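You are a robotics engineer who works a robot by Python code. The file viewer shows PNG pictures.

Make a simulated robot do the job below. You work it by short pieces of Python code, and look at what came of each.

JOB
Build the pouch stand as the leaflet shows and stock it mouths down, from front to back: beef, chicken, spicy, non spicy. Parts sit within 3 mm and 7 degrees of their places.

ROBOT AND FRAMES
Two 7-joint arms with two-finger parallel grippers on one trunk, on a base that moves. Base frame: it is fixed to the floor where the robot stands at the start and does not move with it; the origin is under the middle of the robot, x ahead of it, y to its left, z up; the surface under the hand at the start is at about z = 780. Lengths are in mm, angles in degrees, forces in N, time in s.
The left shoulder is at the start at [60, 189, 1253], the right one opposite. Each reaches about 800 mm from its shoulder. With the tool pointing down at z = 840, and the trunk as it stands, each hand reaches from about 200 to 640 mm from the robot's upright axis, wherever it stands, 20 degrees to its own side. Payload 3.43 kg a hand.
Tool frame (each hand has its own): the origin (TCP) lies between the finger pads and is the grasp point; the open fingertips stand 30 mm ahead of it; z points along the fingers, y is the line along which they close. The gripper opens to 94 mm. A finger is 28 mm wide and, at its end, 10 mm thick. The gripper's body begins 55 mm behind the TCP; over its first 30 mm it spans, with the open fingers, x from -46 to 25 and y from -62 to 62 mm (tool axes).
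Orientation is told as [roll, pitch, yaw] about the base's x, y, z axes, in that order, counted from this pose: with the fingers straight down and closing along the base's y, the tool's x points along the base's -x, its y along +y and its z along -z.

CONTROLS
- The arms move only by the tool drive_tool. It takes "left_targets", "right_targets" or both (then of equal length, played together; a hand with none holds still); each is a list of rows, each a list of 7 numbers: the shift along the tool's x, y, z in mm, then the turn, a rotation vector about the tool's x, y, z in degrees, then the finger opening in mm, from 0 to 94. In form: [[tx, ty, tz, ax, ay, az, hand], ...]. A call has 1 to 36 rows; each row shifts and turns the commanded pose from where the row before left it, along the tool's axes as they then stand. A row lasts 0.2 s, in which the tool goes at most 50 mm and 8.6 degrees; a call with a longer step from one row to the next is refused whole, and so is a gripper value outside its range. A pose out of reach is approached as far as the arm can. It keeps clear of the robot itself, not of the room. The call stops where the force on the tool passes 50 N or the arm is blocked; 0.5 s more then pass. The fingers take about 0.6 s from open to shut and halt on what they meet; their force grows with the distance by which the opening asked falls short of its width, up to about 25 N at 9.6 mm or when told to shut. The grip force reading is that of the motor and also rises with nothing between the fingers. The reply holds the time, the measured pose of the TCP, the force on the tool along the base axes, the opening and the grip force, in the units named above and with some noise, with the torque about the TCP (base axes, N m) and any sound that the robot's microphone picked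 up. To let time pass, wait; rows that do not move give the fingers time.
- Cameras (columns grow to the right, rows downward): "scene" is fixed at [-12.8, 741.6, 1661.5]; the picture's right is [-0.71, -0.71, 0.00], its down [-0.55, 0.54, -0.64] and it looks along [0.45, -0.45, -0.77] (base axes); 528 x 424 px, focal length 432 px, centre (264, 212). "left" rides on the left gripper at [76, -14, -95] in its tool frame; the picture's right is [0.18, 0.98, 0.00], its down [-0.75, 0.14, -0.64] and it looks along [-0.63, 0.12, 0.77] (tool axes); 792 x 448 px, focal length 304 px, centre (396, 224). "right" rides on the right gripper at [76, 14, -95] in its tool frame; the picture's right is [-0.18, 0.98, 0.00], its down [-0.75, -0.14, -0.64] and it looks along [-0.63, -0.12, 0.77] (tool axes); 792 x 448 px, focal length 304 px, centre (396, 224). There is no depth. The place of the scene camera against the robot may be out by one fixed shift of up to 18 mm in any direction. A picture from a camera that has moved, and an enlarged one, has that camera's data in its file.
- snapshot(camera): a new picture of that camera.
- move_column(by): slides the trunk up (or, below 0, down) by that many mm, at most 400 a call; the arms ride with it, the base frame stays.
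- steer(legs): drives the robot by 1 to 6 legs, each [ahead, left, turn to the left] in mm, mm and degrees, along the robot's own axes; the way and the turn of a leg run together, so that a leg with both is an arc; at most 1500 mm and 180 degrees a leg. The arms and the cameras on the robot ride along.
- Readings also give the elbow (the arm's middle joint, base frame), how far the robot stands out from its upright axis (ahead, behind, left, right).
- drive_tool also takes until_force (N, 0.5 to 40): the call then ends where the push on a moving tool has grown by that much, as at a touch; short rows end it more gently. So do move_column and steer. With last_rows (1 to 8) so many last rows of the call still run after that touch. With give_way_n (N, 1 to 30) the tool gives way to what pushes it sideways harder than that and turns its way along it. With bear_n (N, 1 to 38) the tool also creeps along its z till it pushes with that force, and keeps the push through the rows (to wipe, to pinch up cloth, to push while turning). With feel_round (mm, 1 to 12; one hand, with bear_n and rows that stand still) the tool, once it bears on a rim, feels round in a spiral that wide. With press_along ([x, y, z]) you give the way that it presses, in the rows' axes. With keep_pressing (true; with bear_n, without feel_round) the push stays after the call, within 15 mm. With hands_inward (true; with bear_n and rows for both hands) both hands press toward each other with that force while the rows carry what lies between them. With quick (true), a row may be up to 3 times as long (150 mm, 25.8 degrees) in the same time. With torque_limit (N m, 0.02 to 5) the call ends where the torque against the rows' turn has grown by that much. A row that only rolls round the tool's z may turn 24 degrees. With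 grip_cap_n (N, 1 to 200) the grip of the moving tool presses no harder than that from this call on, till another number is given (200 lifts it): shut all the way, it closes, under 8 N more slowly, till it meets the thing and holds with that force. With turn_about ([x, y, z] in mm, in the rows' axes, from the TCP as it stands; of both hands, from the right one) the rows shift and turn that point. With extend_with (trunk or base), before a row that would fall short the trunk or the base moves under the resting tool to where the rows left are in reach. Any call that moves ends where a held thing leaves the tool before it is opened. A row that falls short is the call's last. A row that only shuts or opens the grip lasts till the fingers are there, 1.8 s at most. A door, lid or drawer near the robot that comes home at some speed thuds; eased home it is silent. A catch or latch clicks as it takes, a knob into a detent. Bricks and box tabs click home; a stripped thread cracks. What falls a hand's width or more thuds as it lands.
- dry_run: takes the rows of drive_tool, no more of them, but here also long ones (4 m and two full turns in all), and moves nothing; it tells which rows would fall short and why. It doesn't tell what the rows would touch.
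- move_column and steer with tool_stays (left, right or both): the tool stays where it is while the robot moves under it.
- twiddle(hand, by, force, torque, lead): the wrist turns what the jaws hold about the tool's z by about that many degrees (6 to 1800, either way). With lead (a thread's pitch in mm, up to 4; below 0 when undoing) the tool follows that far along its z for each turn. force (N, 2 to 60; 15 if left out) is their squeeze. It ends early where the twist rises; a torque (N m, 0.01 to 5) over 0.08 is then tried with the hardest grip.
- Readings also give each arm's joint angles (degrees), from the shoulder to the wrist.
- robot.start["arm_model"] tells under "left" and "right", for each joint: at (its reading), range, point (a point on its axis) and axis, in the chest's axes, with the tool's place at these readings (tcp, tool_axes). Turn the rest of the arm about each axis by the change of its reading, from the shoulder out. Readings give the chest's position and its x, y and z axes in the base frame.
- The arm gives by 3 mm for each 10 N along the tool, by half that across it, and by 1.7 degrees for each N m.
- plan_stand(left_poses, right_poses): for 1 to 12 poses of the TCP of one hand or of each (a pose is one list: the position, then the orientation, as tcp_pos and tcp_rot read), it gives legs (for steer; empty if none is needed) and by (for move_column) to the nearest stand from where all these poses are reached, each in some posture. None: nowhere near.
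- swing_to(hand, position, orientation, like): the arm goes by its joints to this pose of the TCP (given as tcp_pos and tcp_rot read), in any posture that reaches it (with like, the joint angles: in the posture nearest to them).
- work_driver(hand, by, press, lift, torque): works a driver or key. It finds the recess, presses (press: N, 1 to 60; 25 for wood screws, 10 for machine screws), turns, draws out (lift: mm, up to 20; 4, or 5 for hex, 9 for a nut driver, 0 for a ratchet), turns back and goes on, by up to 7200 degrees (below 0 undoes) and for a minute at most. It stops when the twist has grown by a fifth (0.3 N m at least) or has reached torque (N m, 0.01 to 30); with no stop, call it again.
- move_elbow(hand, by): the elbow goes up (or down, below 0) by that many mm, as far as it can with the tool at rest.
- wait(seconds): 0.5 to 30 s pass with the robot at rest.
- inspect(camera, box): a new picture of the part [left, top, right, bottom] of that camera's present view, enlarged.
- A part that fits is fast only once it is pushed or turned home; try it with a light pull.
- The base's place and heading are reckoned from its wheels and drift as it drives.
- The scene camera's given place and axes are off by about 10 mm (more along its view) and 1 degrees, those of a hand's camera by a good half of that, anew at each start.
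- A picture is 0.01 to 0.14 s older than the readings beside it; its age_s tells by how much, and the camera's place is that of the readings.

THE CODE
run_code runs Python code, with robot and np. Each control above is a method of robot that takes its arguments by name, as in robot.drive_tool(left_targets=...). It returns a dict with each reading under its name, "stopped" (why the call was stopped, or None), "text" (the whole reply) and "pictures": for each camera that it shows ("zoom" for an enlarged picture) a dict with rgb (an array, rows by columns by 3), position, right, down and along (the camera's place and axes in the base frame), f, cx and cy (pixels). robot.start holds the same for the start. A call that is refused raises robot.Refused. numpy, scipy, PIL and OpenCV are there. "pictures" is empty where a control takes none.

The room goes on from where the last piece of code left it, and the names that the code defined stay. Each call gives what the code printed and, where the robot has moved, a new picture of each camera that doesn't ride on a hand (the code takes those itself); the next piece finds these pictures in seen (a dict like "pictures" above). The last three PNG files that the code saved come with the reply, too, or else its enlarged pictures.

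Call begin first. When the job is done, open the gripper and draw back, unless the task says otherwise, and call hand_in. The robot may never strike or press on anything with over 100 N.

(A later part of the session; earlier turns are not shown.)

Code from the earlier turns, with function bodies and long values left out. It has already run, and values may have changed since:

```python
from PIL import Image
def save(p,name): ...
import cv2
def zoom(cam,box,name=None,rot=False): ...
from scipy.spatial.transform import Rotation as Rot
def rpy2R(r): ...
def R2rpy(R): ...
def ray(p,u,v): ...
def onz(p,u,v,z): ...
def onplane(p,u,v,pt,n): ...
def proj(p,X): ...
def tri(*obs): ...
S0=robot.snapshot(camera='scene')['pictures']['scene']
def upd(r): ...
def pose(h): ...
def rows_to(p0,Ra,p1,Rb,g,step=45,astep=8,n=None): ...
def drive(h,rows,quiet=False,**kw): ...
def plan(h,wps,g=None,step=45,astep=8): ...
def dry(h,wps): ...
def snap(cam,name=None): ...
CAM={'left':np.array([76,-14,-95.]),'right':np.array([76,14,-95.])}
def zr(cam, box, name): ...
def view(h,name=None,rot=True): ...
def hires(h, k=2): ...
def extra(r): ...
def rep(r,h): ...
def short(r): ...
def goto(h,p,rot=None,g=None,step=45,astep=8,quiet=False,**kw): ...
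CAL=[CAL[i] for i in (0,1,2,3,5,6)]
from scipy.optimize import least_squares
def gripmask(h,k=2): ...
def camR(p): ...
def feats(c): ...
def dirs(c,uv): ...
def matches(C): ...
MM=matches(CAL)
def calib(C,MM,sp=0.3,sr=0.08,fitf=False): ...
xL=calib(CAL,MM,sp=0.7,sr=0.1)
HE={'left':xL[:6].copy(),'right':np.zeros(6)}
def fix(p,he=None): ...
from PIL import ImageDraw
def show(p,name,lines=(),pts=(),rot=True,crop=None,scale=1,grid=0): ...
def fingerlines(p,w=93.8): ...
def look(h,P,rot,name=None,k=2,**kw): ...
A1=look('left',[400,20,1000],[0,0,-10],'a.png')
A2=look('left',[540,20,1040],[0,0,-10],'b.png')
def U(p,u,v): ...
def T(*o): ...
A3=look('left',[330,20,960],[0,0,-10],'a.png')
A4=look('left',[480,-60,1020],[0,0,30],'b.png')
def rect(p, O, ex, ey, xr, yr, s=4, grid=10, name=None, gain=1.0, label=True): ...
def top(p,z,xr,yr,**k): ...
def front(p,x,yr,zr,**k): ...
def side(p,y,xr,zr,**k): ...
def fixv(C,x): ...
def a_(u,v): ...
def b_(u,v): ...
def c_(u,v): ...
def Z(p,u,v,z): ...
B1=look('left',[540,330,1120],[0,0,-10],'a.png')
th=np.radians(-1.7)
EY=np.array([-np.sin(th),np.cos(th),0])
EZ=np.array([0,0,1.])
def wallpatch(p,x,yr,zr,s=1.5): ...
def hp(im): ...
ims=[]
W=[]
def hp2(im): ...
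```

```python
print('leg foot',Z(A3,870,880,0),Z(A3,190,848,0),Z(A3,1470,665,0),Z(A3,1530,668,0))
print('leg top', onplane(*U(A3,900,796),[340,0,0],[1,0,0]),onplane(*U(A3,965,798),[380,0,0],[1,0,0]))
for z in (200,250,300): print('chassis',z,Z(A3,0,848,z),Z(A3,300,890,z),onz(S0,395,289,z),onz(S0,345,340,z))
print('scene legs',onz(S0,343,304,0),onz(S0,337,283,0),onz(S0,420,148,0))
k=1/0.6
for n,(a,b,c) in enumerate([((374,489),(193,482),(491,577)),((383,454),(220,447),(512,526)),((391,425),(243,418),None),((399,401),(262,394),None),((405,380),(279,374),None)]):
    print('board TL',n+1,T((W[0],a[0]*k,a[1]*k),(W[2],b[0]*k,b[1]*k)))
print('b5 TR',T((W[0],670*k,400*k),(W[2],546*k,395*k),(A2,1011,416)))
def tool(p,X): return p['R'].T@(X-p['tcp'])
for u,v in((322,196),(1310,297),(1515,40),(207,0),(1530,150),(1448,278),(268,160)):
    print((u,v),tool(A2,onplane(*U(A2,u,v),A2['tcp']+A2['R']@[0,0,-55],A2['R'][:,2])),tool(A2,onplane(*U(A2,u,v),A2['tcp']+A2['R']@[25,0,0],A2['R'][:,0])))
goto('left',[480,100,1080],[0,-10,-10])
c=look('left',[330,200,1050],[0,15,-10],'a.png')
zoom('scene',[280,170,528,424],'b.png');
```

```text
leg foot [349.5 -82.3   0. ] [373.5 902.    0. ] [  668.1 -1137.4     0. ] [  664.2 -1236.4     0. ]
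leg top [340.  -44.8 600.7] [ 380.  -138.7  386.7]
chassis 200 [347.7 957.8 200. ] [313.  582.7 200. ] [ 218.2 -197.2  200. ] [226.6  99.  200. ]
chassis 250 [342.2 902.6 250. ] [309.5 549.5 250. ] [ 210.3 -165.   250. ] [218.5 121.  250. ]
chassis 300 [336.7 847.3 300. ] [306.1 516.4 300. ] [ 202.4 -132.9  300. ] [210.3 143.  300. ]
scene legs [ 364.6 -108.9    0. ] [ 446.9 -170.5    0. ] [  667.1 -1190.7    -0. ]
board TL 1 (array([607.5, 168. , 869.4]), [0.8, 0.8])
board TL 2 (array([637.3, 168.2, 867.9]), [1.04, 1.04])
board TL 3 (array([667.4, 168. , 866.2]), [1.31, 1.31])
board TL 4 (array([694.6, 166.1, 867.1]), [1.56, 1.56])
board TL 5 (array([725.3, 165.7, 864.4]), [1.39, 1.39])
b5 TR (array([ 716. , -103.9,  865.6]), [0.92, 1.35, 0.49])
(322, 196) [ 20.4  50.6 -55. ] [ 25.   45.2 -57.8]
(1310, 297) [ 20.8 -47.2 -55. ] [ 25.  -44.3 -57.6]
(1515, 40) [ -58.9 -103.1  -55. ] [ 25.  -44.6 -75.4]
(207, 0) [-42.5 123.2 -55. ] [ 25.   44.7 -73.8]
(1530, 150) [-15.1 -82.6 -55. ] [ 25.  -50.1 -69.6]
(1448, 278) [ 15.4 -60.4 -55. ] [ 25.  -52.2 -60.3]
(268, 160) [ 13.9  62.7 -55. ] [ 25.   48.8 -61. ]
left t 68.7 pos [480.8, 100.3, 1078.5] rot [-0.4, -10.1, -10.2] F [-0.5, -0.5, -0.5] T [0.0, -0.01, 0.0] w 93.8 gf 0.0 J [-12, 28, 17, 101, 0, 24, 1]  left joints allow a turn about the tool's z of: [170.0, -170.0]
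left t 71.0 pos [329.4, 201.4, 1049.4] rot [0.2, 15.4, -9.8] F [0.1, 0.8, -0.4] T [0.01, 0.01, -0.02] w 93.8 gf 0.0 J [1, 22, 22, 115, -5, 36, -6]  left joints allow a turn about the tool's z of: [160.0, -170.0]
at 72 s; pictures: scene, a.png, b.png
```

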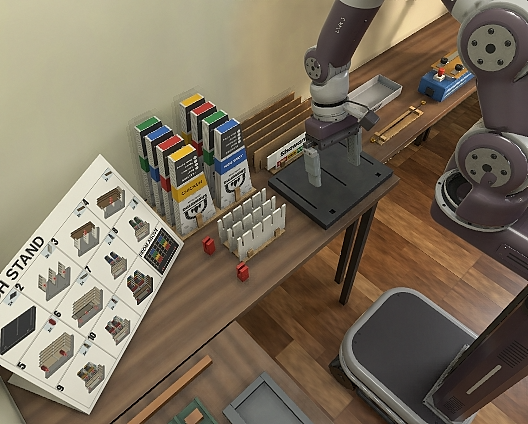

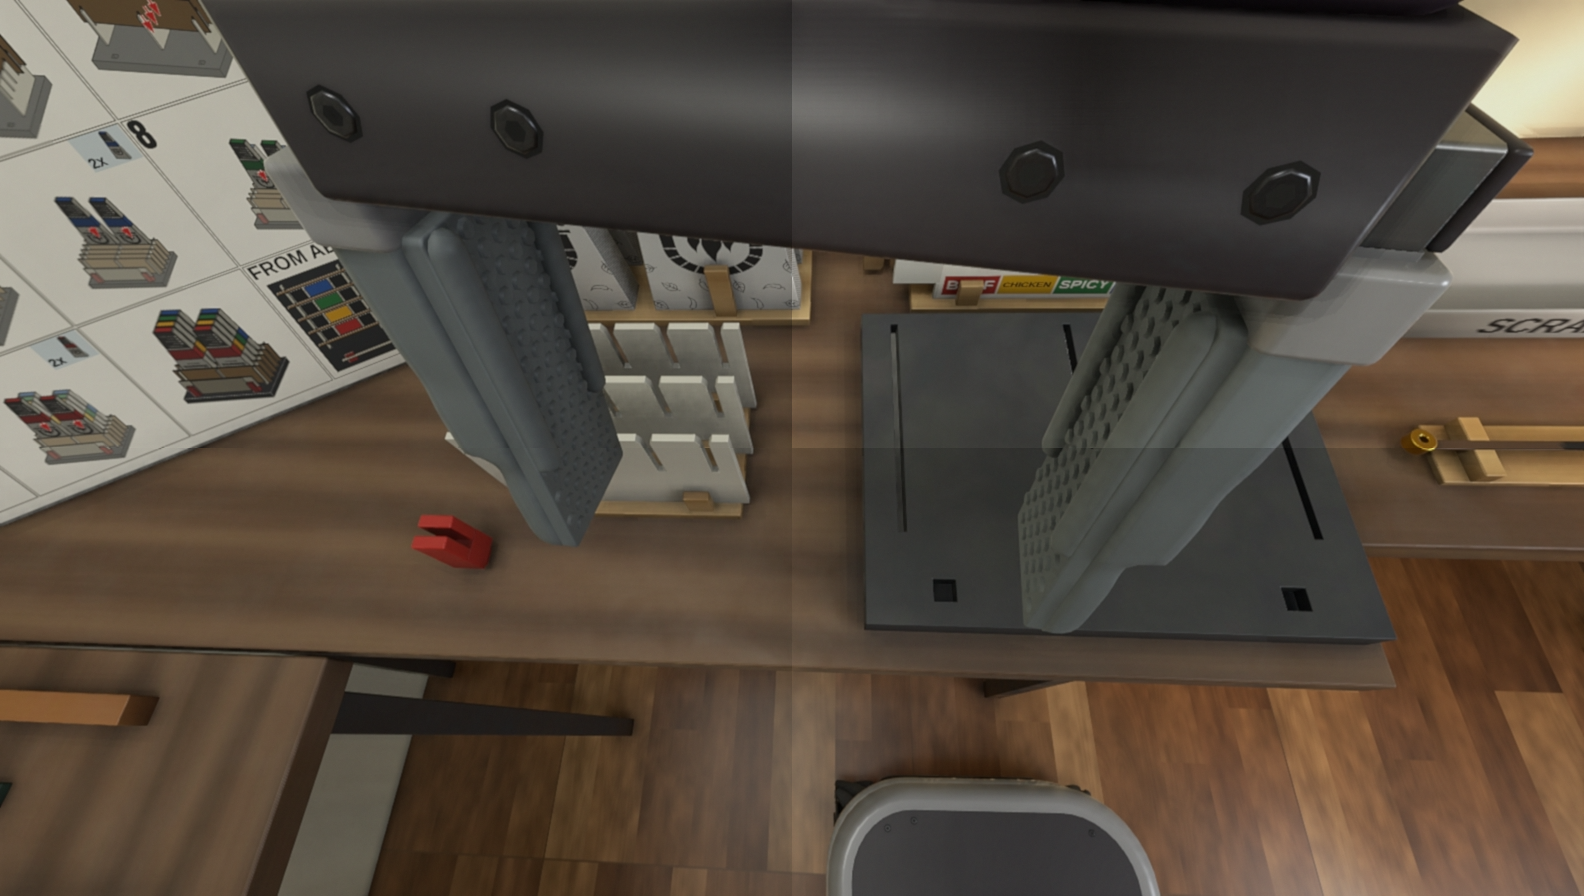

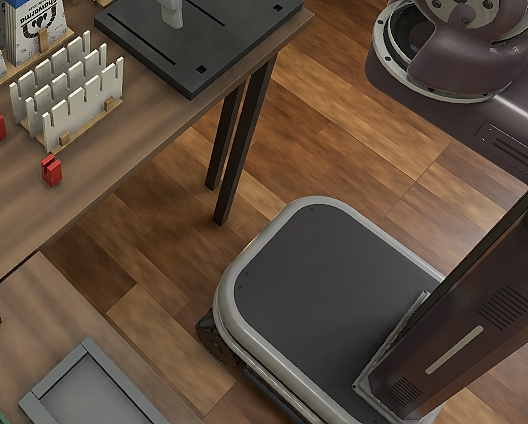

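```python
goto('left',[330,420,1100],[0,0,0])
CR=[]
poses=[([400,-150,1060],[0,0,40]),([440,-40,1040],[0,0,10]),([430,60,1060],[0,0,40]),([470,20,1060],[0,-15,25]),([430,100,1060],[0,0,-15]),([420,40,1020],[10,-5,20]),([440,60,1060],[-8,5,30]),([450,80,1040],[0,0,70]),([400,20,980],[0,0,10])]
for P,rot in poses:
    try:
        r=goto('right',P,rot)
    except RuntimeError: pass
    r=upd(robot.wait(seconds=0.5))
    CR.append(hires('right'))
ims=[cv2.resize(c['rgb'][::-1,::-1],(528,299),interpolation=cv2.INTER_AREA) for c in CR]
Image.fromarray(np.vstack([np.hstack(ims[i*3:i*3+3]) for i in range(3)])).save('m.png')
MR=matches(CR); print([(i,j,len(a)) for i,j,a,b in MR])
xR=calib(CR,MR,sp=0.8,sr=0.1)
```

```text
left t 73.1 pos [330.1, 419.1, 1101.1] rot [0.0, -0.1, 0.1] F [-0.5, -0.6, -0.5] T [0.04, -0.04, -0.03] w 93.8 gf 0.2 J [41, 19, 17, 110, 0, 34, -41]  left joints allow a turn about the tool's z of: [130.0, -210.0]
right t 75.8 pos [401.5, -150.2, 1057.4] rot [-0.3, 0.4, 39.9] F [-0.3, 0.6, -1.1] T [0.0, -0.01, -0.03] w 93.9 gf 0.0 J [-7, 30, 7, 120, -1, 24, -32]  right joints allow a turn about the tool's z of: [200.0, -140.0]
right t 77.5 pos [439.0, -40.6, 1038.7] rot [-0.1, -0.1, 9.8] F [-0.7, -0.2, 0.5] T [-0.01, -0.01, -0.01] w 93.9 gf 0.1 J [-21, 40, 5, 105, 0, 30, 12]  right joints allow a turn about the tool's z of: [160.0, -180.0]
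right t 79.3 pos [430.5, 58.1, 1061.6] rot [0.0, 0.1, 40.2] F [-0.8, -0.3, 0.2] T [0.02, -0.01, 0.01] w 93.9 gf 0.1 J [-34, 43, 2, 96, 0, 39, -7]  right joints allow a turn about the tool's z of: [180.0, -160.0]
right t 80.8 pos [470.3, 21.7, 1059.9] rot [0.0, -14.8, 24.9] F [-0.1, 0.2, 0.0] T [0.01, 0.01, 0.01] w 93.9 gf 0.1 J [-27, 38, 6, 104, -2, 17, 4]  right joints allow a turn about the tool's z of: [160.0, -180.0]
right t 83.0 pos [429.7, 97.8, 1059.0] rot [-0.1, 0.0, -14.8] F [0.2, 0.5, -0.1] T [0.0, 0.0, -0.02] w 93.9 gf 0.1 J [-38, 47, 2, 89, 0, 42, 53]  right joints allow a turn about the tool's z of: [120.0, -220.0]
right t 85.0 pos [418.0, 40.5, 1020.1] rot [10.0, -4.8, 19.7] F [-0.5, -0.4, 0.9] T [0.02, 0.0, 0.03] w 93.9 gf 0.1 J [-28, 40, 12, 101, 25, 22, -14]  right joints allow a turn about the tool's z of: [180.0, -160.0]
right t 87.1 pos [440.0, 62.6, 1061.7] rot [-8.0, 4.8, 30.1] F [0.2, 0.2, 0.3] T [-0.01, 0.0, 0.0] w 93.9 gf 0.1 J [-37, 48, 2, 87, -10, 49, 13]  right joints allow a turn about the tool's z of: [160.0, -180.0]
right t 89.3 pos [450.9, 78.7, 1037.0] rot [0.0, 0.1, 70.2] F [0.1, 0.4, 0.9] T [0.04, 0.02, 0.03] w 93.9 gf 0.0 J [-34, 49, 4, 86, 0, 41, -36]  right joints allow a turn about the tool's z of: [200.0, -130.0]
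right t 91.7 pos [399.5, 21.2, 979.8] rot [-0.3, 0.1, 9.8] F [0.8, -0.5, 0.2] T [-0.04, -0.01, 0.01] w 93.9 gf 0.1 J [-32, 44, 14, 100, 0, 22, 22]  right joints allow a turn about the tool's z of: [150.0, -190.0]
[(0, 1, 17), (0, 2, 12), (0, 6, 15), (0, 8, 12), (1, 2, 110), (1, 3, 133), (1, 4, 31), (1, 5, 51), (1, 6, 53), (1, 7, 46), (1, 8, 78), (2, 3, 120), (2, 4, 36), (2, 5, 65), (2, 6, 137), (2, 7, 122), (2, 8, 46), (3, 4, 21), (3, 5, 155), (3, 6, 121), (3, 7, 54), (3, 8, 98), (4, 5, 14), (4, 6, 55), (4, 7, 15), (4, 8, 35), (5, 6, 103), (5, 7, 31), (5, 8, 78), (6, 7, 59), (6, 8, 49), (7, 8, 21)]
x [ 3.056  5.693 -0.195  0.017 -0.232  1.156  0.    -0.   ] sd [2.082 2.824 3.817 0.172 0.309 0.353 0.001 0.001] med res 0.5116074442725207
[[ 0.411  0.956  3.745 -0.275  0.935 -0.055]
 [ 0.476 -2.367  0.659  0.31   0.701  0.212]
 [-4.291  0.148 -2.433  0.038 -1.129 -0.022]
 [-3.196  1.491  1.405 -0.549 -0.941 -0.253]
 [ 1.688  1.505 -5.212 -0.303 -0.045 -0.109]
 [ 3.213 -0.158 -0.2    0.018  0.46   0.085]
 [-2.373 -3.842 -1.034  0.283 -0.675  0.005]
 [ 1.747  0.262  1.138  0.033 -0.048  0.002]
 [-1.295 -1.688 -0.279  0.485  0.354  0.071]]
at 92 s; pictures: scene, m.png
```

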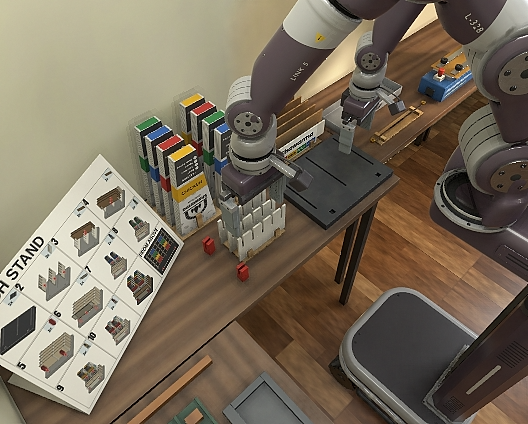

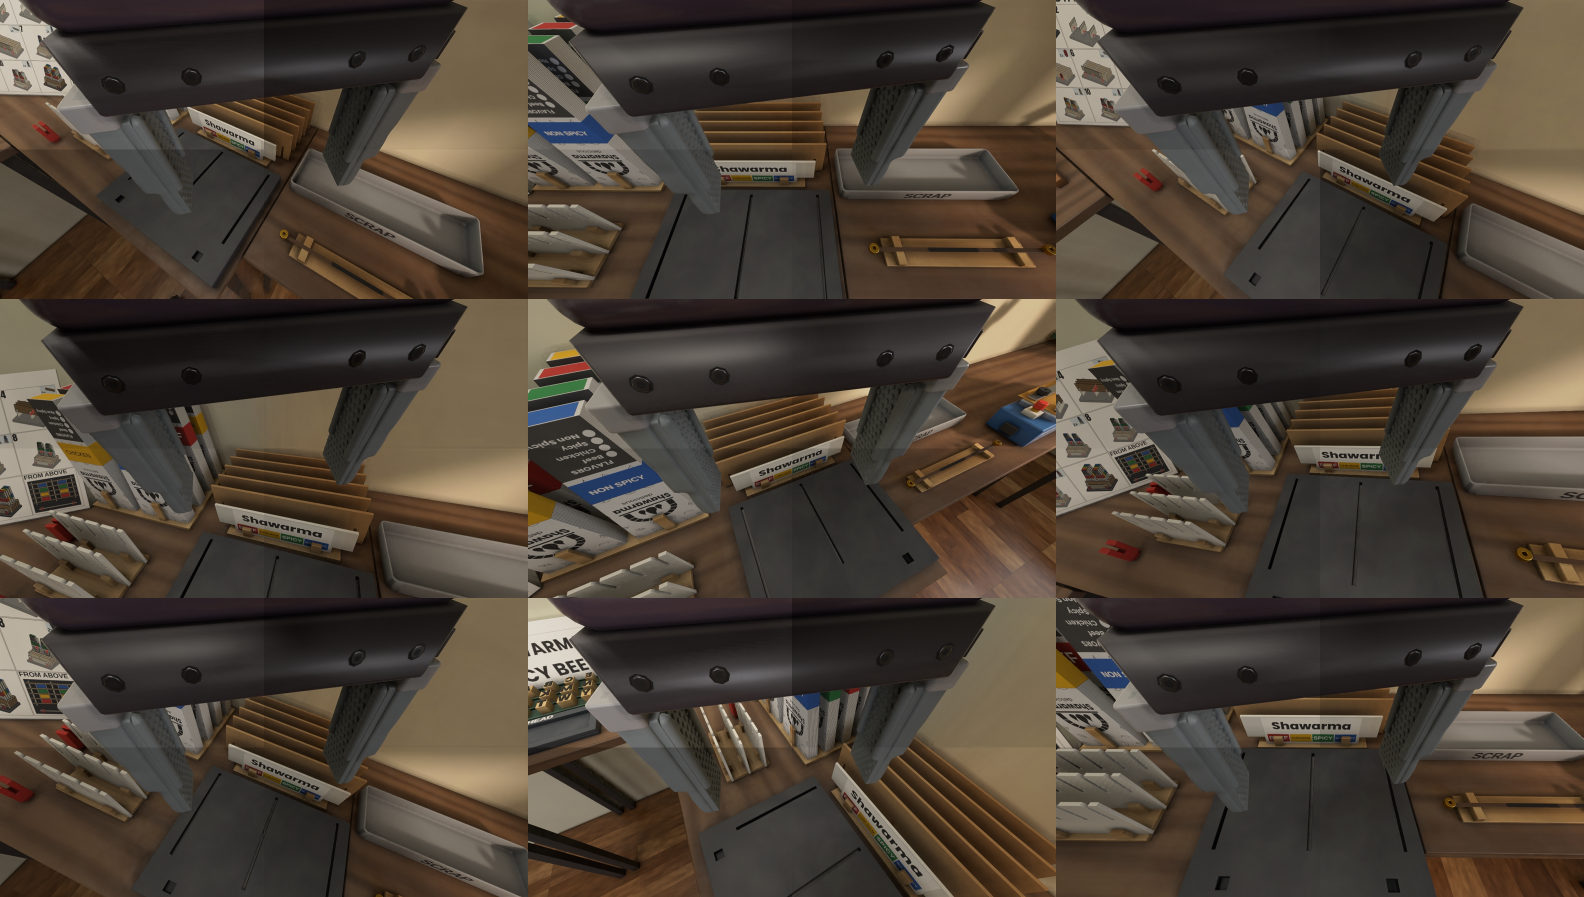

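```python
def gripmask(h,k=2):
    m=np.full((448*k,792*k),255,np.uint8)
    if h=='left': pl=[(90,0),(125,80),(270,282),(320,262),(318,200),(290,125),(535,150),(503,250),(505,322),(545,322),(735,160),(775,75),(765,0)]
    else: pl=[(30,0),(60,65),(95,135),(80,170),(150,230),(255,328),(295,324),(295,260),(245,170),(503,138),(487,240),(503,285),(537,283),(668,122),(665,80),(708,10),(700,0)]
    cv2.fillPoly(m,[(np.array(pl)*k).astype(np.int32)],0)
    m=cv2.erode(m,np.ones((15,15),np.uint8))
    m[448*k//2-3:448*k//2+3]=0; m[:,792*k//2-3:792*k//2+3]=0
    return np.ascontiguousarray(m[::-1,::-1])
for c in CR: c.pop('kp',None)
MR=matches(CR); print([(i,j,len(a)) for i,j,a,b in MR])
xR=calib(CR,MR,sp=0.8,sr=0.1); xR2=calib(CR,MR,sp=0.8,sr=0.1,fitf=True)
HE['right']=xR[:6].copy()
c=CR[3]; show(fix(c),'a.png',fingerlines(c),crop=[200,180,1400,700],scale=1.2);
```

```text
[(0, 1, 17), (0, 2, 27), (0, 5, 34), (0, 6, 15), (0, 8, 11), (1, 2, 111), (1, 3, 148), (1, 4, 36), (1, 5, 76), (1, 6, 60), (1, 7, 57), (1, 8, 86), (2, 3, 141), (2, 4, 38), (2, 5, 89), (2, 6, 140), (2, 7, 113), (2, 8, 48), (3, 4, 20), (3, 5, 226), (3, 6, 167), (3, 7, 54), (3, 8, 120), (4, 5, 19), (4, 6, 47), (4, 7, 13), (4, 8, 38), (5, 6, 191), (5, 7, 35), (5, 8, 99), (6, 7, 64), (6, 8, 41), (7, 8, 18)]
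x [ 2.3    6.204  3.285  0.22  -0.454  0.743  0.    -0.   ] sd [1.621 2.51  2.563 0.16  0.382 0.422 0.001 0.001] med res 0.3965790537306351
[[ 1.947  0.263  0.763  0.079  0.76   0.129]
 [ 2.504 -0.393  2.651  0.111  1.054  0.077]
 [-1.821 -0.077 -1.546  0.024 -0.412 -0.076]
 [-0.349  0.809 -0.486 -0.243 -0.424 -0.059]
 [ 2.318  0.626 -0.295 -0.069  0.244  0.101]
 [ 0.153 -0.278 -0.822 -0.041 -0.25  -0.017]
 [-3.081 -3.067 -0.144  0.256 -0.609 -0.135]
 [ 0.141  1.601  1.101 -0.605  0.024 -0.505]
 [-1.664 -0.786  0.154  0.192  0.076  0.045]]
x [ 1.145  5.842  3.838  0.43  -0.293  0.661 -0.795 -0.61 ] sd [1.618 2.438 2.653 0.168 0.382 0.434 0.233 0.103] med res 0.4014240117832873
[[ 1.882  0.37   1.424  0.204  0.653  0.137]
 [ 3.3   -0.721  2.395  0.266  1.075  0.215]
 [-1.711  0.051 -1.579 -0.008 -0.423 -0.159]
 [-0.289  0.963 -0.906 -0.263 -0.277 -0.046]
 [ 2.911  0.627 -0.19  -0.038  0.28   0.163]
 [-0.039 -0.263 -0.783 -0.104 -0.287 -0.138]
 [-2.962 -2.635 -0.187  0.289 -0.634 -0.145]
 [ 0.193  1.165  0.901 -0.584  0.02  -0.615]
 [-1.201 -0.921  0.191  0.276  0.071  0.123]]
at 92 s; pictures: a.png
```

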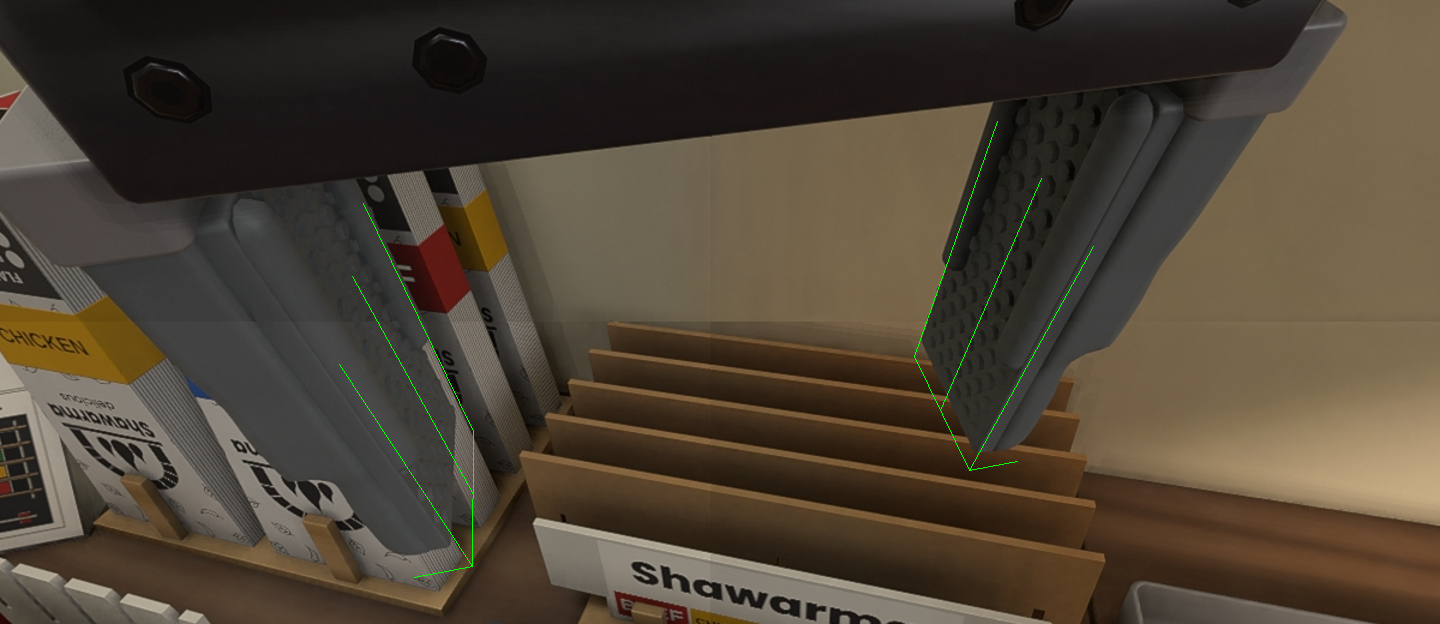

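```python
for box in([0,0,396,224],[396,0,792,224],[0,224,396,448],[396,224,792,448]):
    p=robot.inspect(camera='right',box=box)['pictures']['zoom']
    with np.printoptions(precision=4): print({k:v for k,v in p.items() if k!='rgb'})
def epi(A,B,ua,ub):
    a=dirs(A,ua)@camR(A).T; b=dirs(B,ub)@camR(B).T; t=B['position']-A['position']; t=t/np.linalg.norm(t)
    ta=np.cross(t,a); tb=np.cross(t,b); e=(ta*b).sum(1); Ra=camR(A);Rb=camR(B)
    return e/np.sqrt((ta@Rb[:,0])**2+(ta@Rb[:,1])**2+(tb@Ra[:,0])**2+(tb@Ra[:,1])**2)*A['f']
FR=[fix(c) for c in CR]
for i,j,I,J in MR:
    e=epi(FR[i],FR[j],CR[i]['kp'][I],CR[j]['kp'][J]); print(i,j,len(I),np.percentile(e,[5,25,50,75,95]))
i,j,I,J=[m for m in MR if m[:2]==(1,2)][0]
im=np.vstack([CR[i]['rgb'],CR[j]['rgb']]).copy()
for a,b in zip(CR[i]['kp'][I],CR[j]['kp'][J]): cv2.line(im,tuple(a.astype(int)),(int(b[0]),int(b[1])+896),(0,255,0),1)
Image.fromarray(np.ascontiguousarray(im[::-1,::-1])).resize((1100,1244)).save('a.png')
```

```text
{'position': array([ 323.7,   23.1, 1076.4]), 'right': array([ 0.0106,  0.9999, -0.005 ]), 'down': array([ 0.7672, -0.005 ,  0.6413]), 'along': array([ 0.6413, -0.0106, -0.7672]), 'f': 608.7, 'cx': 792.0, 'cy': 448.0, 'age_s': 0.047}
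{'position': array([ 323.7,   23.1, 1076.4]), 'right': array([ 0.0106,  0.9999, -0.005 ]), 'down': array([ 0.7672, -0.005 ,  0.6413]), 'along': array([ 0.6413, -0.0106, -0.7672]), 'f': 608.7, 'cx': 0.0, 'cy': 448.0, 'age_s': 0.047}
{'position': array([ 323.7,   23.1, 1076.4]), 'right': array([ 0.0106,  0.9999, -0.005 ]), 'down': array([ 0.7672, -0.005 ,  0.6413]), 'along': array([ 0.6413, -0.0106, -0.7672]), 'f': 608.7, 'cx': 792.0, 'cy': 0.0, 'age_s': 0.047}
{'position': array([ 323.7,   23.1, 1076.4]), 'right': array([ 0.0106,  0.9999, -0.005 ]), 'down': array([ 0.7672, -0.005 ,  0.6413]), 'along': array([ 0.6413, -0.0106, -0.7672]), 'f': 608.7, 'cx': 0.0, 'cy': 0.0, 'age_s': 0.047}
0 1 17 [-15.2  -1.9   0.6   1.4   1.5]
0 2 27 [0.7 2.1 2.6 3.8 6.4]
0 5 34 [-1.1  1.5  1.9  2.8  5.1]
0 6 15 [-1.4  0.7  2.4  5.7  8.8]
0 8 11 [-9.1 -0.8 -0.4  0.1  1.2]
1 2 111 [0.4 0.6 0.7 0.8 1.2]
1 3 148 [ 2.1  2.9  3.1  3.4 40.6]
1 4 36 [-4.2  1.7  2.6  3.6  4.7]
1 5 76 [-0.3  1.   1.3  1.5  3.2]
1 6 60 [0.7 1.4 1.6 2.  2.8]
1 7 57 [2.7 3.5 4.2 4.5 4.8]
1 8 86 [-1.3 -0.7 -0.4 -0.1  0.5]
2 3 141 [-5.2 -2.4 -2.2 -1.8 -0.8]
2 4 38 [-1.7  0.6  1.2  1.4  4.1]
2 5 89 [-1.5 -1.  -0.8 -0.7 -0.3]
2 6 140 [0.3 0.8 0.9 1.2 1.7]
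2 7 113 [-0.1  0.3  1.2  1.7  2.3]
2 8 48 [-0.7 -0.3  0.3  0.8  2.5]
3 4 20 [-2.1 -1.2 -0.6  0.   1.2]
3 5 226 [-0.8 -0.3  1.2  1.6  2.2]
3 6 167 [-1.9 -1.2  0.9  1.4  1.9]
3 7 54 [0.  0.4 0.8 1.1 1.7]
3 8 120 [-1.9 -0.8 -0.   4.3  5.2]
4 5 19 [-14.8  -0.8  -0.3   0.    2.1]
4 6 47 [-0.4  0.4  0.8  1.2  1.8]
4 7 13 [-1.3  0.3  0.9  1.6  3.6]
4 8 38 [0.7 1.7 2.3 2.7 3.9]
5 6 191 [-1.  -0.5  0.1  0.9  1.6]
5 7 35 [0.7 1.2 1.5 1.7 2.1]
5 8 99 [-4.2 -0.5  0.1  0.4  4.3]
6 7 64 [-1.8 -1.2 -0.8 -0.4  0. ]
6 8 41 [2.  2.6 2.9 3.3 3.6]
7 8 18 [-34.8  -3.1   2.3   2.7  17.9]
at 92 s; pictures: a.png
```

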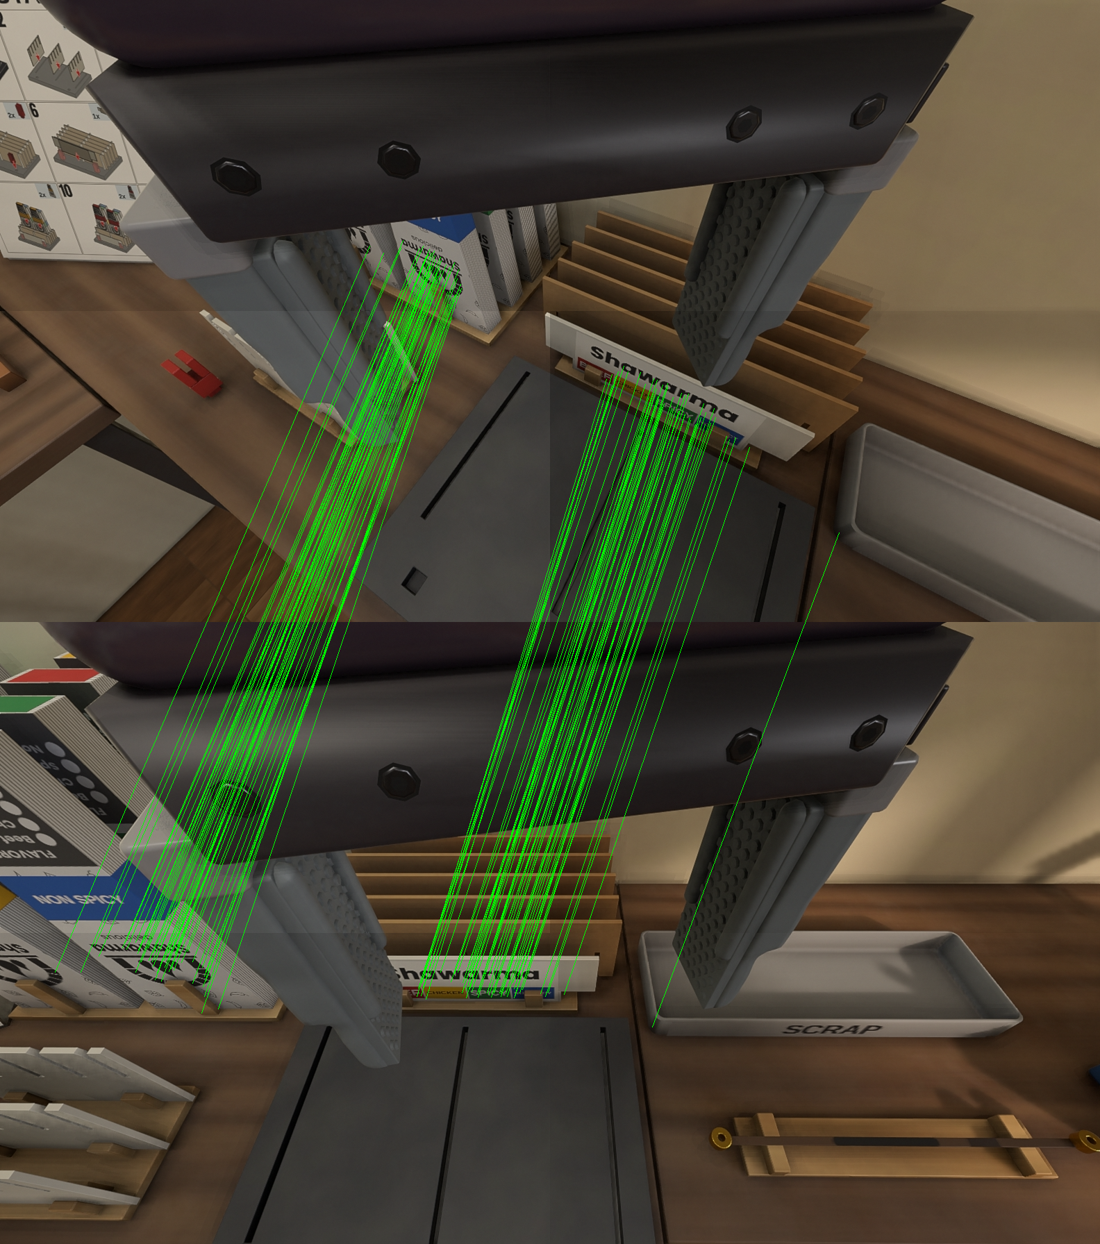

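```python
def trim(C,MM,x,thr):
    F=fixv(C,x); out=[]
    for i,j,I,J in MM:
        e=np.abs(epi(F[i],F[j],C[i]['kp'][I],C[j]['kp'][J])); ok=e<thr
        if ok.sum()>=6: out.append((i,j,I[ok],J[ok]))
    return out
x=np.zeros(8+6*len(CR)); x[:6]=xR[:6]
for thr in (7,2,0.8):
    M2=trim(CR,MR,x,thr); print(thr,sum(len(m[2]) for m in M2)); x=calib(CR,M2,sp=0.8,sr=0.1)
xR=x; HE['right']=xR[:6].copy()
x=calib(CAL,trim(CAL,MM,xL,0.8),sp=0.8,sr=0.1); xL=x; HE['left']=xL[:6].copy()
c=CR[3]; show(fix(c),'a.png',fingerlines(c),crop=[200,180,1400,700],scale=1.2);
```

```text
7 2346
x [ 0.09   0.799  8.771  0.286  0.155  0.247  0.    -0.   ] sd [1.163 2.319 2.729 0.128 0.178 0.192 0.001 0.001] med res 0.2684656881683817
[[-0.154  0.706  1.347 -0.004  0.024  0.015]
 [ 0.564 -0.2    0.507  0.058  0.114 -0.003]
 [-0.375  0.403 -0.656  0.003 -0.117  0.007]
 [ 0.675  0.16  -0.783  0.026 -0.005  0.095]
 [ 1.493  0.539  0.128 -0.074  0.152  0.098]
 [-0.083 -1.443 -0.859 -0.039 -0.185 -0.055]
 [-1.242 -0.779  0.11   0.162 -0.402 -0.054]
 [ 0.223  0.49   0.212 -0.132  0.005 -0.254]
 [-1.12  -0.561  0.096  0.105  0.078  0.035]]
2 2317
x [-0.349  0.485  8.928  0.27   0.225  0.26   0.    -0.   ] sd [1.094 2.253 2.684 0.126 0.175 0.186 0.001 0.001] med res 0.2645783708739433
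[[-0.119  0.677  1.606 -0.016  0.057  0.015]
 [ 0.131 -0.222  0.072  0.06  -0.009 -0.011]
 [-0.221  0.254 -0.709  0.025 -0.092  0.03 ]
 [ 0.715  0.2   -0.645  0.017  0.037  0.078]
 [ 1.653  0.567  0.265 -0.073  0.206  0.097]
 [ 0.147 -1.46  -0.655 -0.048 -0.112 -0.055]
 [-1.075 -0.605  0.207  0.139 -0.358 -0.058]
 [ 0.094  0.47   0.262 -0.127 -0.01  -0.241]
 [-1.108 -0.497  0.051  0.096  0.088  0.037]]
0.8 2170
x [-0.974  0.402  9.233  0.289  0.326  0.313  0.    -0.   ] sd [0.998 2.231 2.717 0.113 0.164 0.177 0.001 0.001] med res 0.23541929939959105
[[-0.319  0.687  1.577 -0.016  0.028  0.007]
 [ 0.095 -0.165 -0.055  0.037 -0.01  -0.008]
 [-0.032  0.239 -0.503  0.022 -0.048  0.038]
 [ 0.909  0.165 -0.634  0.02   0.1    0.064]
 [ 0.805  0.346  0.181 -0.054  0.069  0.115]
 [ 0.307 -1.467 -0.515 -0.048 -0.055 -0.061]
 [-0.817 -0.414  0.335  0.111 -0.299 -0.047]
 [ 0.039  0.284  0.423 -0.084 -0.021 -0.219]
 [-1.352 -0.28  -0.166  0.072  0.051  0.041]]
x [ 1.382 -3.003  7.455 -0.63   0.3   -0.046 -0.     0.   ] sd [0.745 1.07  1.505 0.077 0.123 0.125 0.001 0.001] med res 0.10330044856793742
[[-0.315 -0.172 -0.174  0.01  -0.039  0.04 ]
 [ 1.209  0.834  0.522  0.014 -0.004  0.026]
 [-0.159  0.111  0.383 -0.041  0.046  0.005]
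 [-0.065 -0.93   0.21   0.087 -0.035 -0.002]
 [-0.03  -0.133  0.707  0.002  0.019 -0.012]
 [ 0.056  0.105 -0.234 -0.071 -0.069  0.001]
 [ 0.749  0.36  -0.899  0.061  0.011  0.064]
 [-0.097  0.055 -0.479  0.033  0.001 -0.064]
 [-0.521 -0.793  0.172 -0.038  0.035 -0.035]
 [ 0.03   0.243 -0.547 -0.016 -0.049 -0.025]
 [-0.132  0.084 -0.642  0.001  0.068  0.082]
 [-0.094 -0.022  1.238 -0.063  0.005 -0.079]]
at 92 s; pictures: a.png
```

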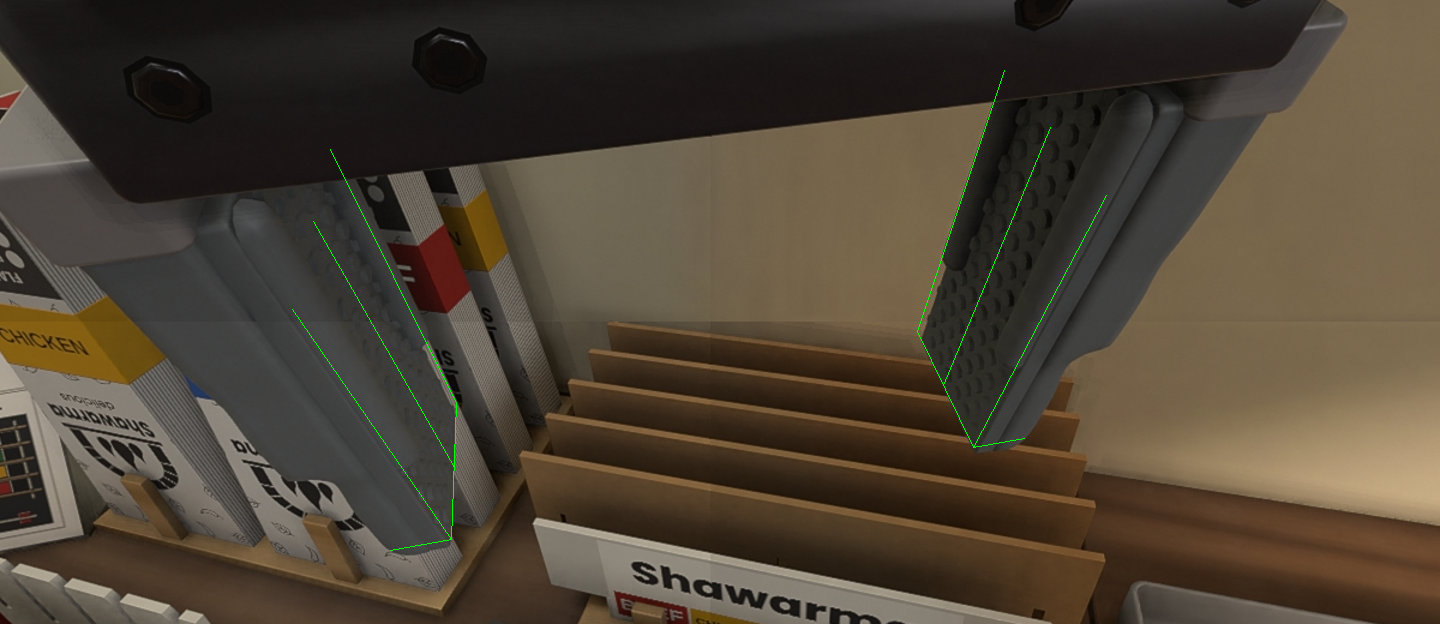

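```python
def tile(c,pts,r=40,s=4,gain=2.0):
    out=[]
    for u,v in pts:
        I=show(c,None,crop=[u-r,v-r,u+r,v+r],scale=s); I=Image.fromarray(np.clip(np.array(I)*gain,0,255).astype(np.uint8)); d=ImageDraw.Draw(I)
        for g in range(-r,r+1,10):
            d.line([((g+r)*s,0),((g+r)*s,6)],fill=(255,255,0)); d.line([(0,(g+r)*s),(6,(g+r)*s)],fill=(255,255,0))
        d.line([(r*s-4,r*s),(r*s+4,r*s)],fill=(255,0,0));d.line([(r*s,r*s-4),(r*s,r*s+4)],fill=(255,0,0)); d.text((10,10),f'{u},{v}',fill=(0,255,0))
        out.append(np.array(I))
    return out
pl=[(334,113),(517,128),(1032,171),(1281,192),(578,545),(622,453),(1018,514),(1025,624)]
pr=[(339,254),(574,229),(1072,179),(1253,160),(574,632),(580,520),(968,460),(1012,555)]
t=tile(A4,pl[:4],gain=3)+tile(W[0],pl[4:],gain=1.5); u=tile(CR[2],pr[:4],gain=3)+tile(CR[1],pr[4:],gain=1.7)
Image.fromarray(np.vstack([np.hstack(t[:4]),np.hstack(t[4:]),np.hstack(u[:4]),np.hstack(u[4:])])).save('a.png')
```

```text
at 92 s; pictures: a.png
```

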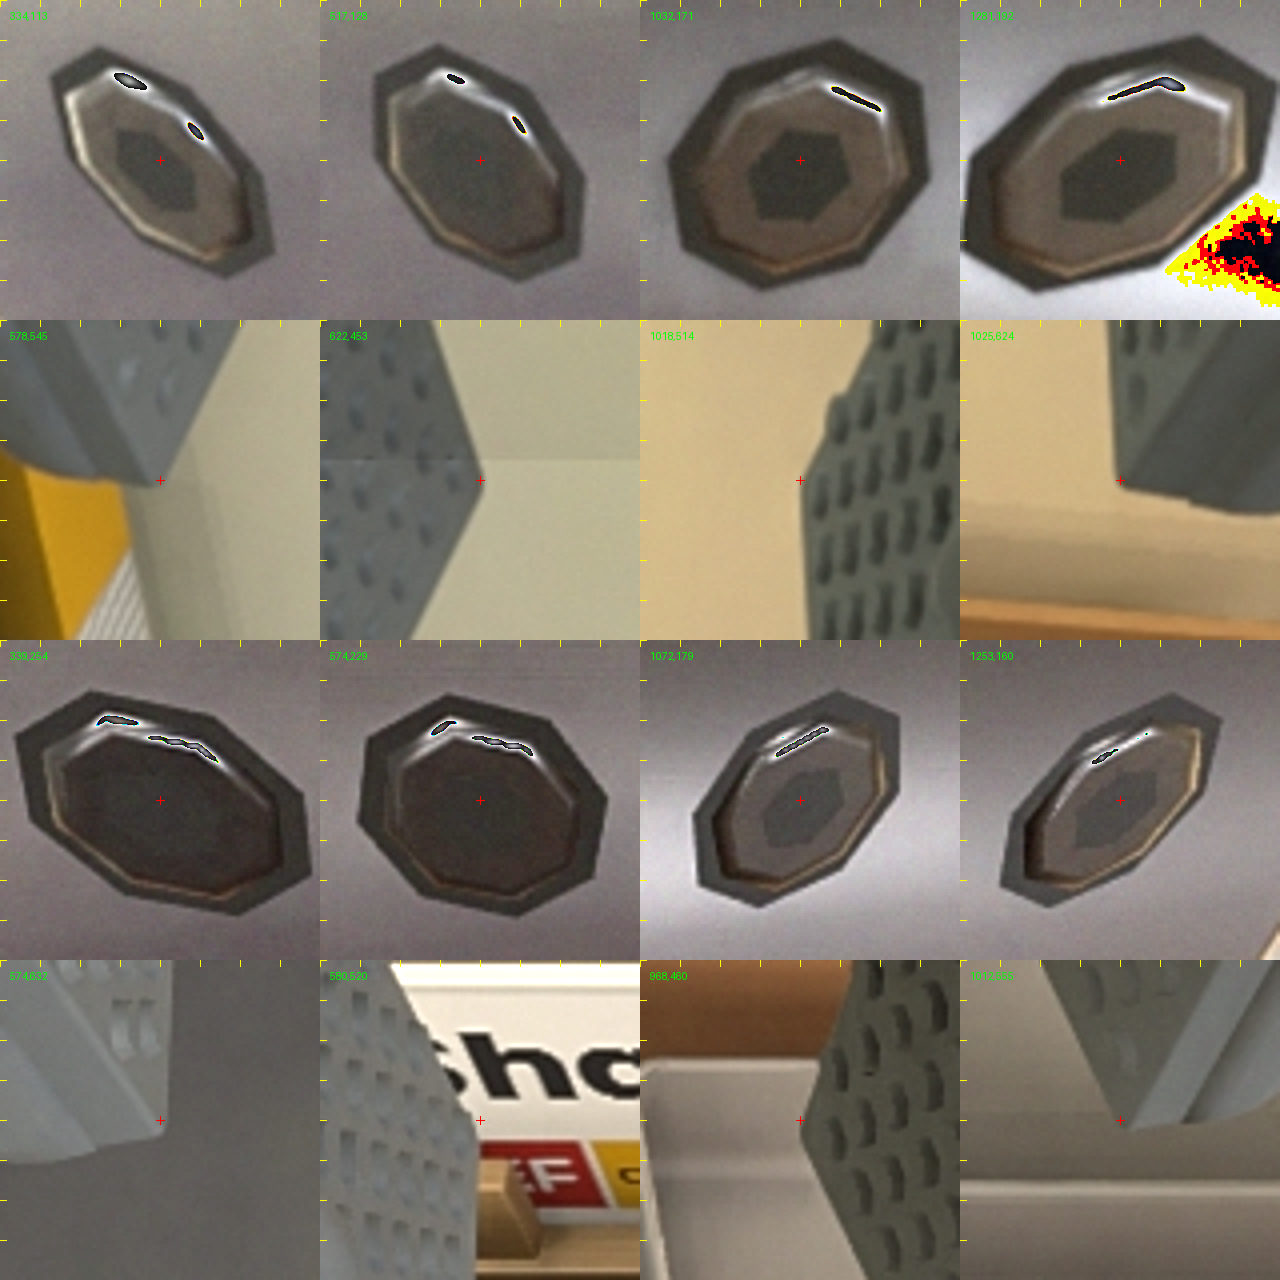

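```python
import inspect as _i
_ls=least_squares; LAST={}
def least_squares(*a,**k):
    s=_ls(*a,**k); LAST['s']=s; return s
import io,contextlib
with contextlib.redirect_stdout(io.StringIO()):
    xl=calib(CAL,trim(CAL,MM,xL,0.8),sp=0.8,sr=0.1); CL=np.linalg.inv(LAST['s'].jac.T@LAST['s'].jac)[:6,:6]
    xr=calib(CR,trim(CR,MR,xR,0.8),sp=0.8,sr=0.1); CRr=np.linalg.inv(LAST['s'].jac.T@LAST['s'].jac)[:6,:6]
least_squares=_ls
ol=np.array([(334.7,113.95),(516.75,129),(1031.5,173.2),(1279.5,194.3),(577.8,546.5),(623,454.5),(1018,514.5),(1024.5,625.5)])
orr=np.array([(340.8,255.8),(574.9,231.5),(1071.5,179.5),(1250.3,160.7),(575.2,635.3),(579.5,523.5),(968,463),(1014,557.5)])
# nominal camera in the tool frame, averaged over views
def nominal(C):
    P=np.mean([c['R'].T@(c['position']-c['tcp']) for c in C],0); M=Rot.from_matrix([c['R'].T@camR(c) for c in C]).mean().as_matrix()
    return dict(position=P,right=M[:,0],down=M[:,1],along=M[:,2],f=608.7,cx=792.,cy=448.,hand=C[0]['hand'])
NOM={'left':nominal(CAL),'right':nominal(CR)}
print(NOM)
print(np.array([c['R'].T@(c['position']-c['tcp']) for c in CAL]).std(0).round(3).tolist())
def gpts(g):
    x,z,a,b,xt,yt,zt=g
    return np.array([[x,a,z],[x,b,z],[x,-b,z],[x,-a,z],[xt,yt,zt],[-xt,yt,zt],[-xt,-yt,zt],[xt,-yt,zt]])
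def res(v):
    P=gpts(v[12:]); r=[]
    for h,he,o in(('left',v[:6],ol),('right',v[6:12],orr)):
        r.append(((np.array([1584,896])-proj(fix(NOM[h],he),P))-o).ravel()/0.6)
    r.append(np.linalg.cholesky(np.linalg.inv(CL)).T@(v[:6]-xl[:6])); r.append(np.linalg.cholesky(np.linalg.inv(CRr)).T@(v[6:12]-xr[:6]))
    r.append([(v[17]-46.92)/0.3,(v[18]-30)/0.7])
    return np.concatenate(r)
s=least_squares(res,np.r_[xl[:6],xr[:6],25,-65,38,21,13,47,30])
with np.printoptions(precision=2): print(s.x[:6],s.x[6:12],s.x[12:]); print(s.fun); print(np.sqrt(np.diag(np.linalg.inv(s.jac.T@s.jac))))
```

```text
{'left': {'position': array([ 75.8, -12.9, -94.2]), 'right': array([0.2, 1. , 0. ]), 'down': array([-0.8,  0.1, -0.6]), 'along': array([-0.6,  0.1,  0.8]), 'f': 608.7, 'cx': 792.0, 'cy': 448.0, 'hand': 'left'}, 'right': {'position': array([ 76.2,  14.6, -94.9]), 'right': array([-0.2,  1. ,  0. ]), 'down': array([-0.8, -0.1, -0.6]), 'along': array([-0.6, -0.1,  0.8]), 'f': 608.7, 'cx': 792.0, 'cy': 448.0, 'hand': 'right'}}
[1.004, 0.786, 0.843]
[ 0.17 -3.75  9.46 -0.59  0.38 -0.24] [-1.38  0.66  8.31  0.19  0.34  0.34] [ 24.02 -62.91  38.66  21.21  13.47  47.11  29.7 ]
[ 0.17  0.2   0.11  0.77  0.04 -0.37 -0.1  -0.6  -0.68  1.04  0.24 -1.23  0.43 -0.04 -0.1   0.43  0.25  0.28 -0.42 -0.03 -0.34 -0.07  0.72 -0.06 -0.08 -0.71
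  0.52  1.02  0.48 -0.12 -1.28 -0.48 -1.72  0.15  1.27  0.65 -0.4  -1.36 -0.08 -0.17 -0.37 -0.99 -0.61 -0.35  0.64 -0.43]
[0.15 0.43 0.78 0.06 0.06 0.04 0.16 0.44 0.78 0.07 0.07 0.04 0.37 0.76 0.33 0.18 0.09 0.23 0.63]
at 92 s; pictures: none, as the robot has not moved
```

```python
HE['left']=s.x[:6].copy(); HE['right']=s.x[6:12].copy()
with np.printoptions(precision=2):
    for C,x,h in((CAL,xl,'left'),(CR,xr,'right')):
        for k,c in enumerate(C):
            print(c['tcp'],c['tcp']+c['R']@CAM[h]-c['position'], 'BA',x[8+6*k:11+6*k],'rot',Rot.from_matrix(c['R']@camR(NOM[h])@camR(c).T).as_rotvec(degrees=True),x[11+6*k:14+6*k])
    for i in range(4):
        r=upd(robot.wait(seconds=0.5)); p=snap('right'); print(r['right_tcp_pos'],r['right_tcp_rot'],p['position'],p['along']*1000)
```

```text
[ 400.5  340.6 1079. ] [ 0.04 -1.35 -0.05] BA [-0.32 -0.17 -0.14] rot [ 0.04  0.02 -0.02] [ 0.01 -0.04  0.04]
[ 398.9  421.4 1071.1] [ 0.56 -0.01  1.16] BA [1.21 0.81 0.54] rot [-0.04 -0.14  0.05] [ 0.02 -0.    0.02]
[ 390.6  328.8 1039.8] [-0.56 -1.22  1.41] BA [-0.2   0.15  0.41] rot [-0.17  0.09 -0.14] [-0.05  0.05  0.  ]
[ 400.4  310.5 1049.2] [-0.31 -2.98  0.34] BA [-0.08 -0.89  0.24] rot [ 0.13 -0.    0.  ] [ 0.08 -0.03 -0.  ]
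[ 397.4  328.4 1079.8] [-0.68 -3.12  1.67] BA [-0.06 -0.11  0.76] rot [0.13 0.2  0.  ] [-0.    0.02 -0.01]
[ 413.4  348.1 1083. ] [ 0.35 -0.82  0.4 ] BA [ 0.04  0.13 -0.21] rot [-0.19 -0.17  0.06] [-0.07 -0.07 -0.  ]
[ 429.3  260.4 1080.1] [ 1.1  -0.14  0.46] BA [ 0.78  0.43 -0.81] rot [0.05 0.01 0.09] [0.04 0.02 0.06]
[ 429.4  380.6 1090.3] [ 0.15 -1.33  0.18] BA [-0.09  0.08 -0.52] rot [ 0.02  0.   -0.09] [ 0.03  0.   -0.07]
[ 425.7  409.3 1070.4] [ 0.67 -1.87 -0.34] BA [-0.5  -0.83  0.11] rot [-0.01 -0.02 -0.05] [-0.03  0.03 -0.04]
[ 398.6  401.  1000.5] [-0.24  0.03  0.19] BA [ 0.06  0.23 -0.58] rot [ 0.01 -0.02  0.05] [-0.01 -0.05 -0.03]
[ 380.1  299.3 1000. ] [-0.19 -0.94  0.55] BA [-0.17  0.04 -0.66] rot [-0.01  0.08  0.11] [0.   0.06 0.07]
[ 420.3  378.2 1001.1] [-0.67 -2.57  1.75] BA [-0.02 -0.12  1.  ] rot [-0.   -0.06 -0.01] [-0.03 -0.   -0.04]
[ 402.1 -148.3 1059.3] [0.51 1.4  2.05] BA [-0.42  0.59  1.38] rot [-0.05  0.12  0.06] [-0.01  0.03  0.01]
[ 439.5  -40.4 1038.9] [-0.2  -0.15 -0.21] BA [ 0.13 -0.09 -0.15] rot [ 0.06 -0.09 -0.02] [ 0.02  0.02 -0.01]
[ 430.4   58.2 1061.6] [ 1.19 -0.39  0.28] BA [ 0.09  0.27 -0.34] rot [-0.07  0.02  0.07] [ 0.01 -0.02  0.05]
[ 469.8   21.3 1059.9] [1.93 0.65 0.22] BA [ 1.01  0.13 -0.61] rot [-0.1   0.03  0.  ] [0.01 0.13 0.04]
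[ 430.2   98.2 1059.2] [ 0.3  -2.23 -0.18] BA [0.46 0.17 0.09] rot [ 0.11 -0.11  0.06] [-0.04  0.01  0.12]
[ 417.7   40.1 1020.2] [-0.81 -1.93 -0.6 ] BA [ 0.4  -1.41 -0.36] rot [-0.07 -0.12 -0.02] [-0.05 -0.02 -0.06]
[ 440.    62.5 1061.6] [-0.23 -0.28  2.06] BA [-0.64 -0.36  0.41] rot [-0.04 -0.14  0.02] [ 0.1  -0.25 -0.04]
[ 450.9   78.8 1037.2] [ 0.21  0.33 -1.17] BA [-0.01  0.16  0.55] rot [-0.01  0.06 -0.21] [-0.05 -0.04 -0.21]
[399.7  21.4 979.8] [-1.01 -0.73 -1.38] BA [-1.5  -0.07 -0.36] rot [0.04 0.09 0.02] [0.06 0.03 0.04]
[399.7, 21.5, 979.8] [-0.2, 0.2, 10.1] [ 323.7   23.1 1076.4] [ 641.3  -10.2 -767.2]
[399.7, 21.5, 979.9] [-0.2, 0.2, 10.1] [ 323.7   23.1 1076.4] [ 641.3  -10.1 -767.2]
[399.7, 21.5, 979.8] [-0.2, 0.2, 10.1] [ 323.7   23.1 1076.4] [ 641.3  -10.1 -767.2]
[399.7, 21.5, 979.9] [-0.2, 0.2, 10.1] [ 323.7   23.1 1076.4] [ 641.3  -10.1 -767.2]
at 94 s; pictures: scene
```

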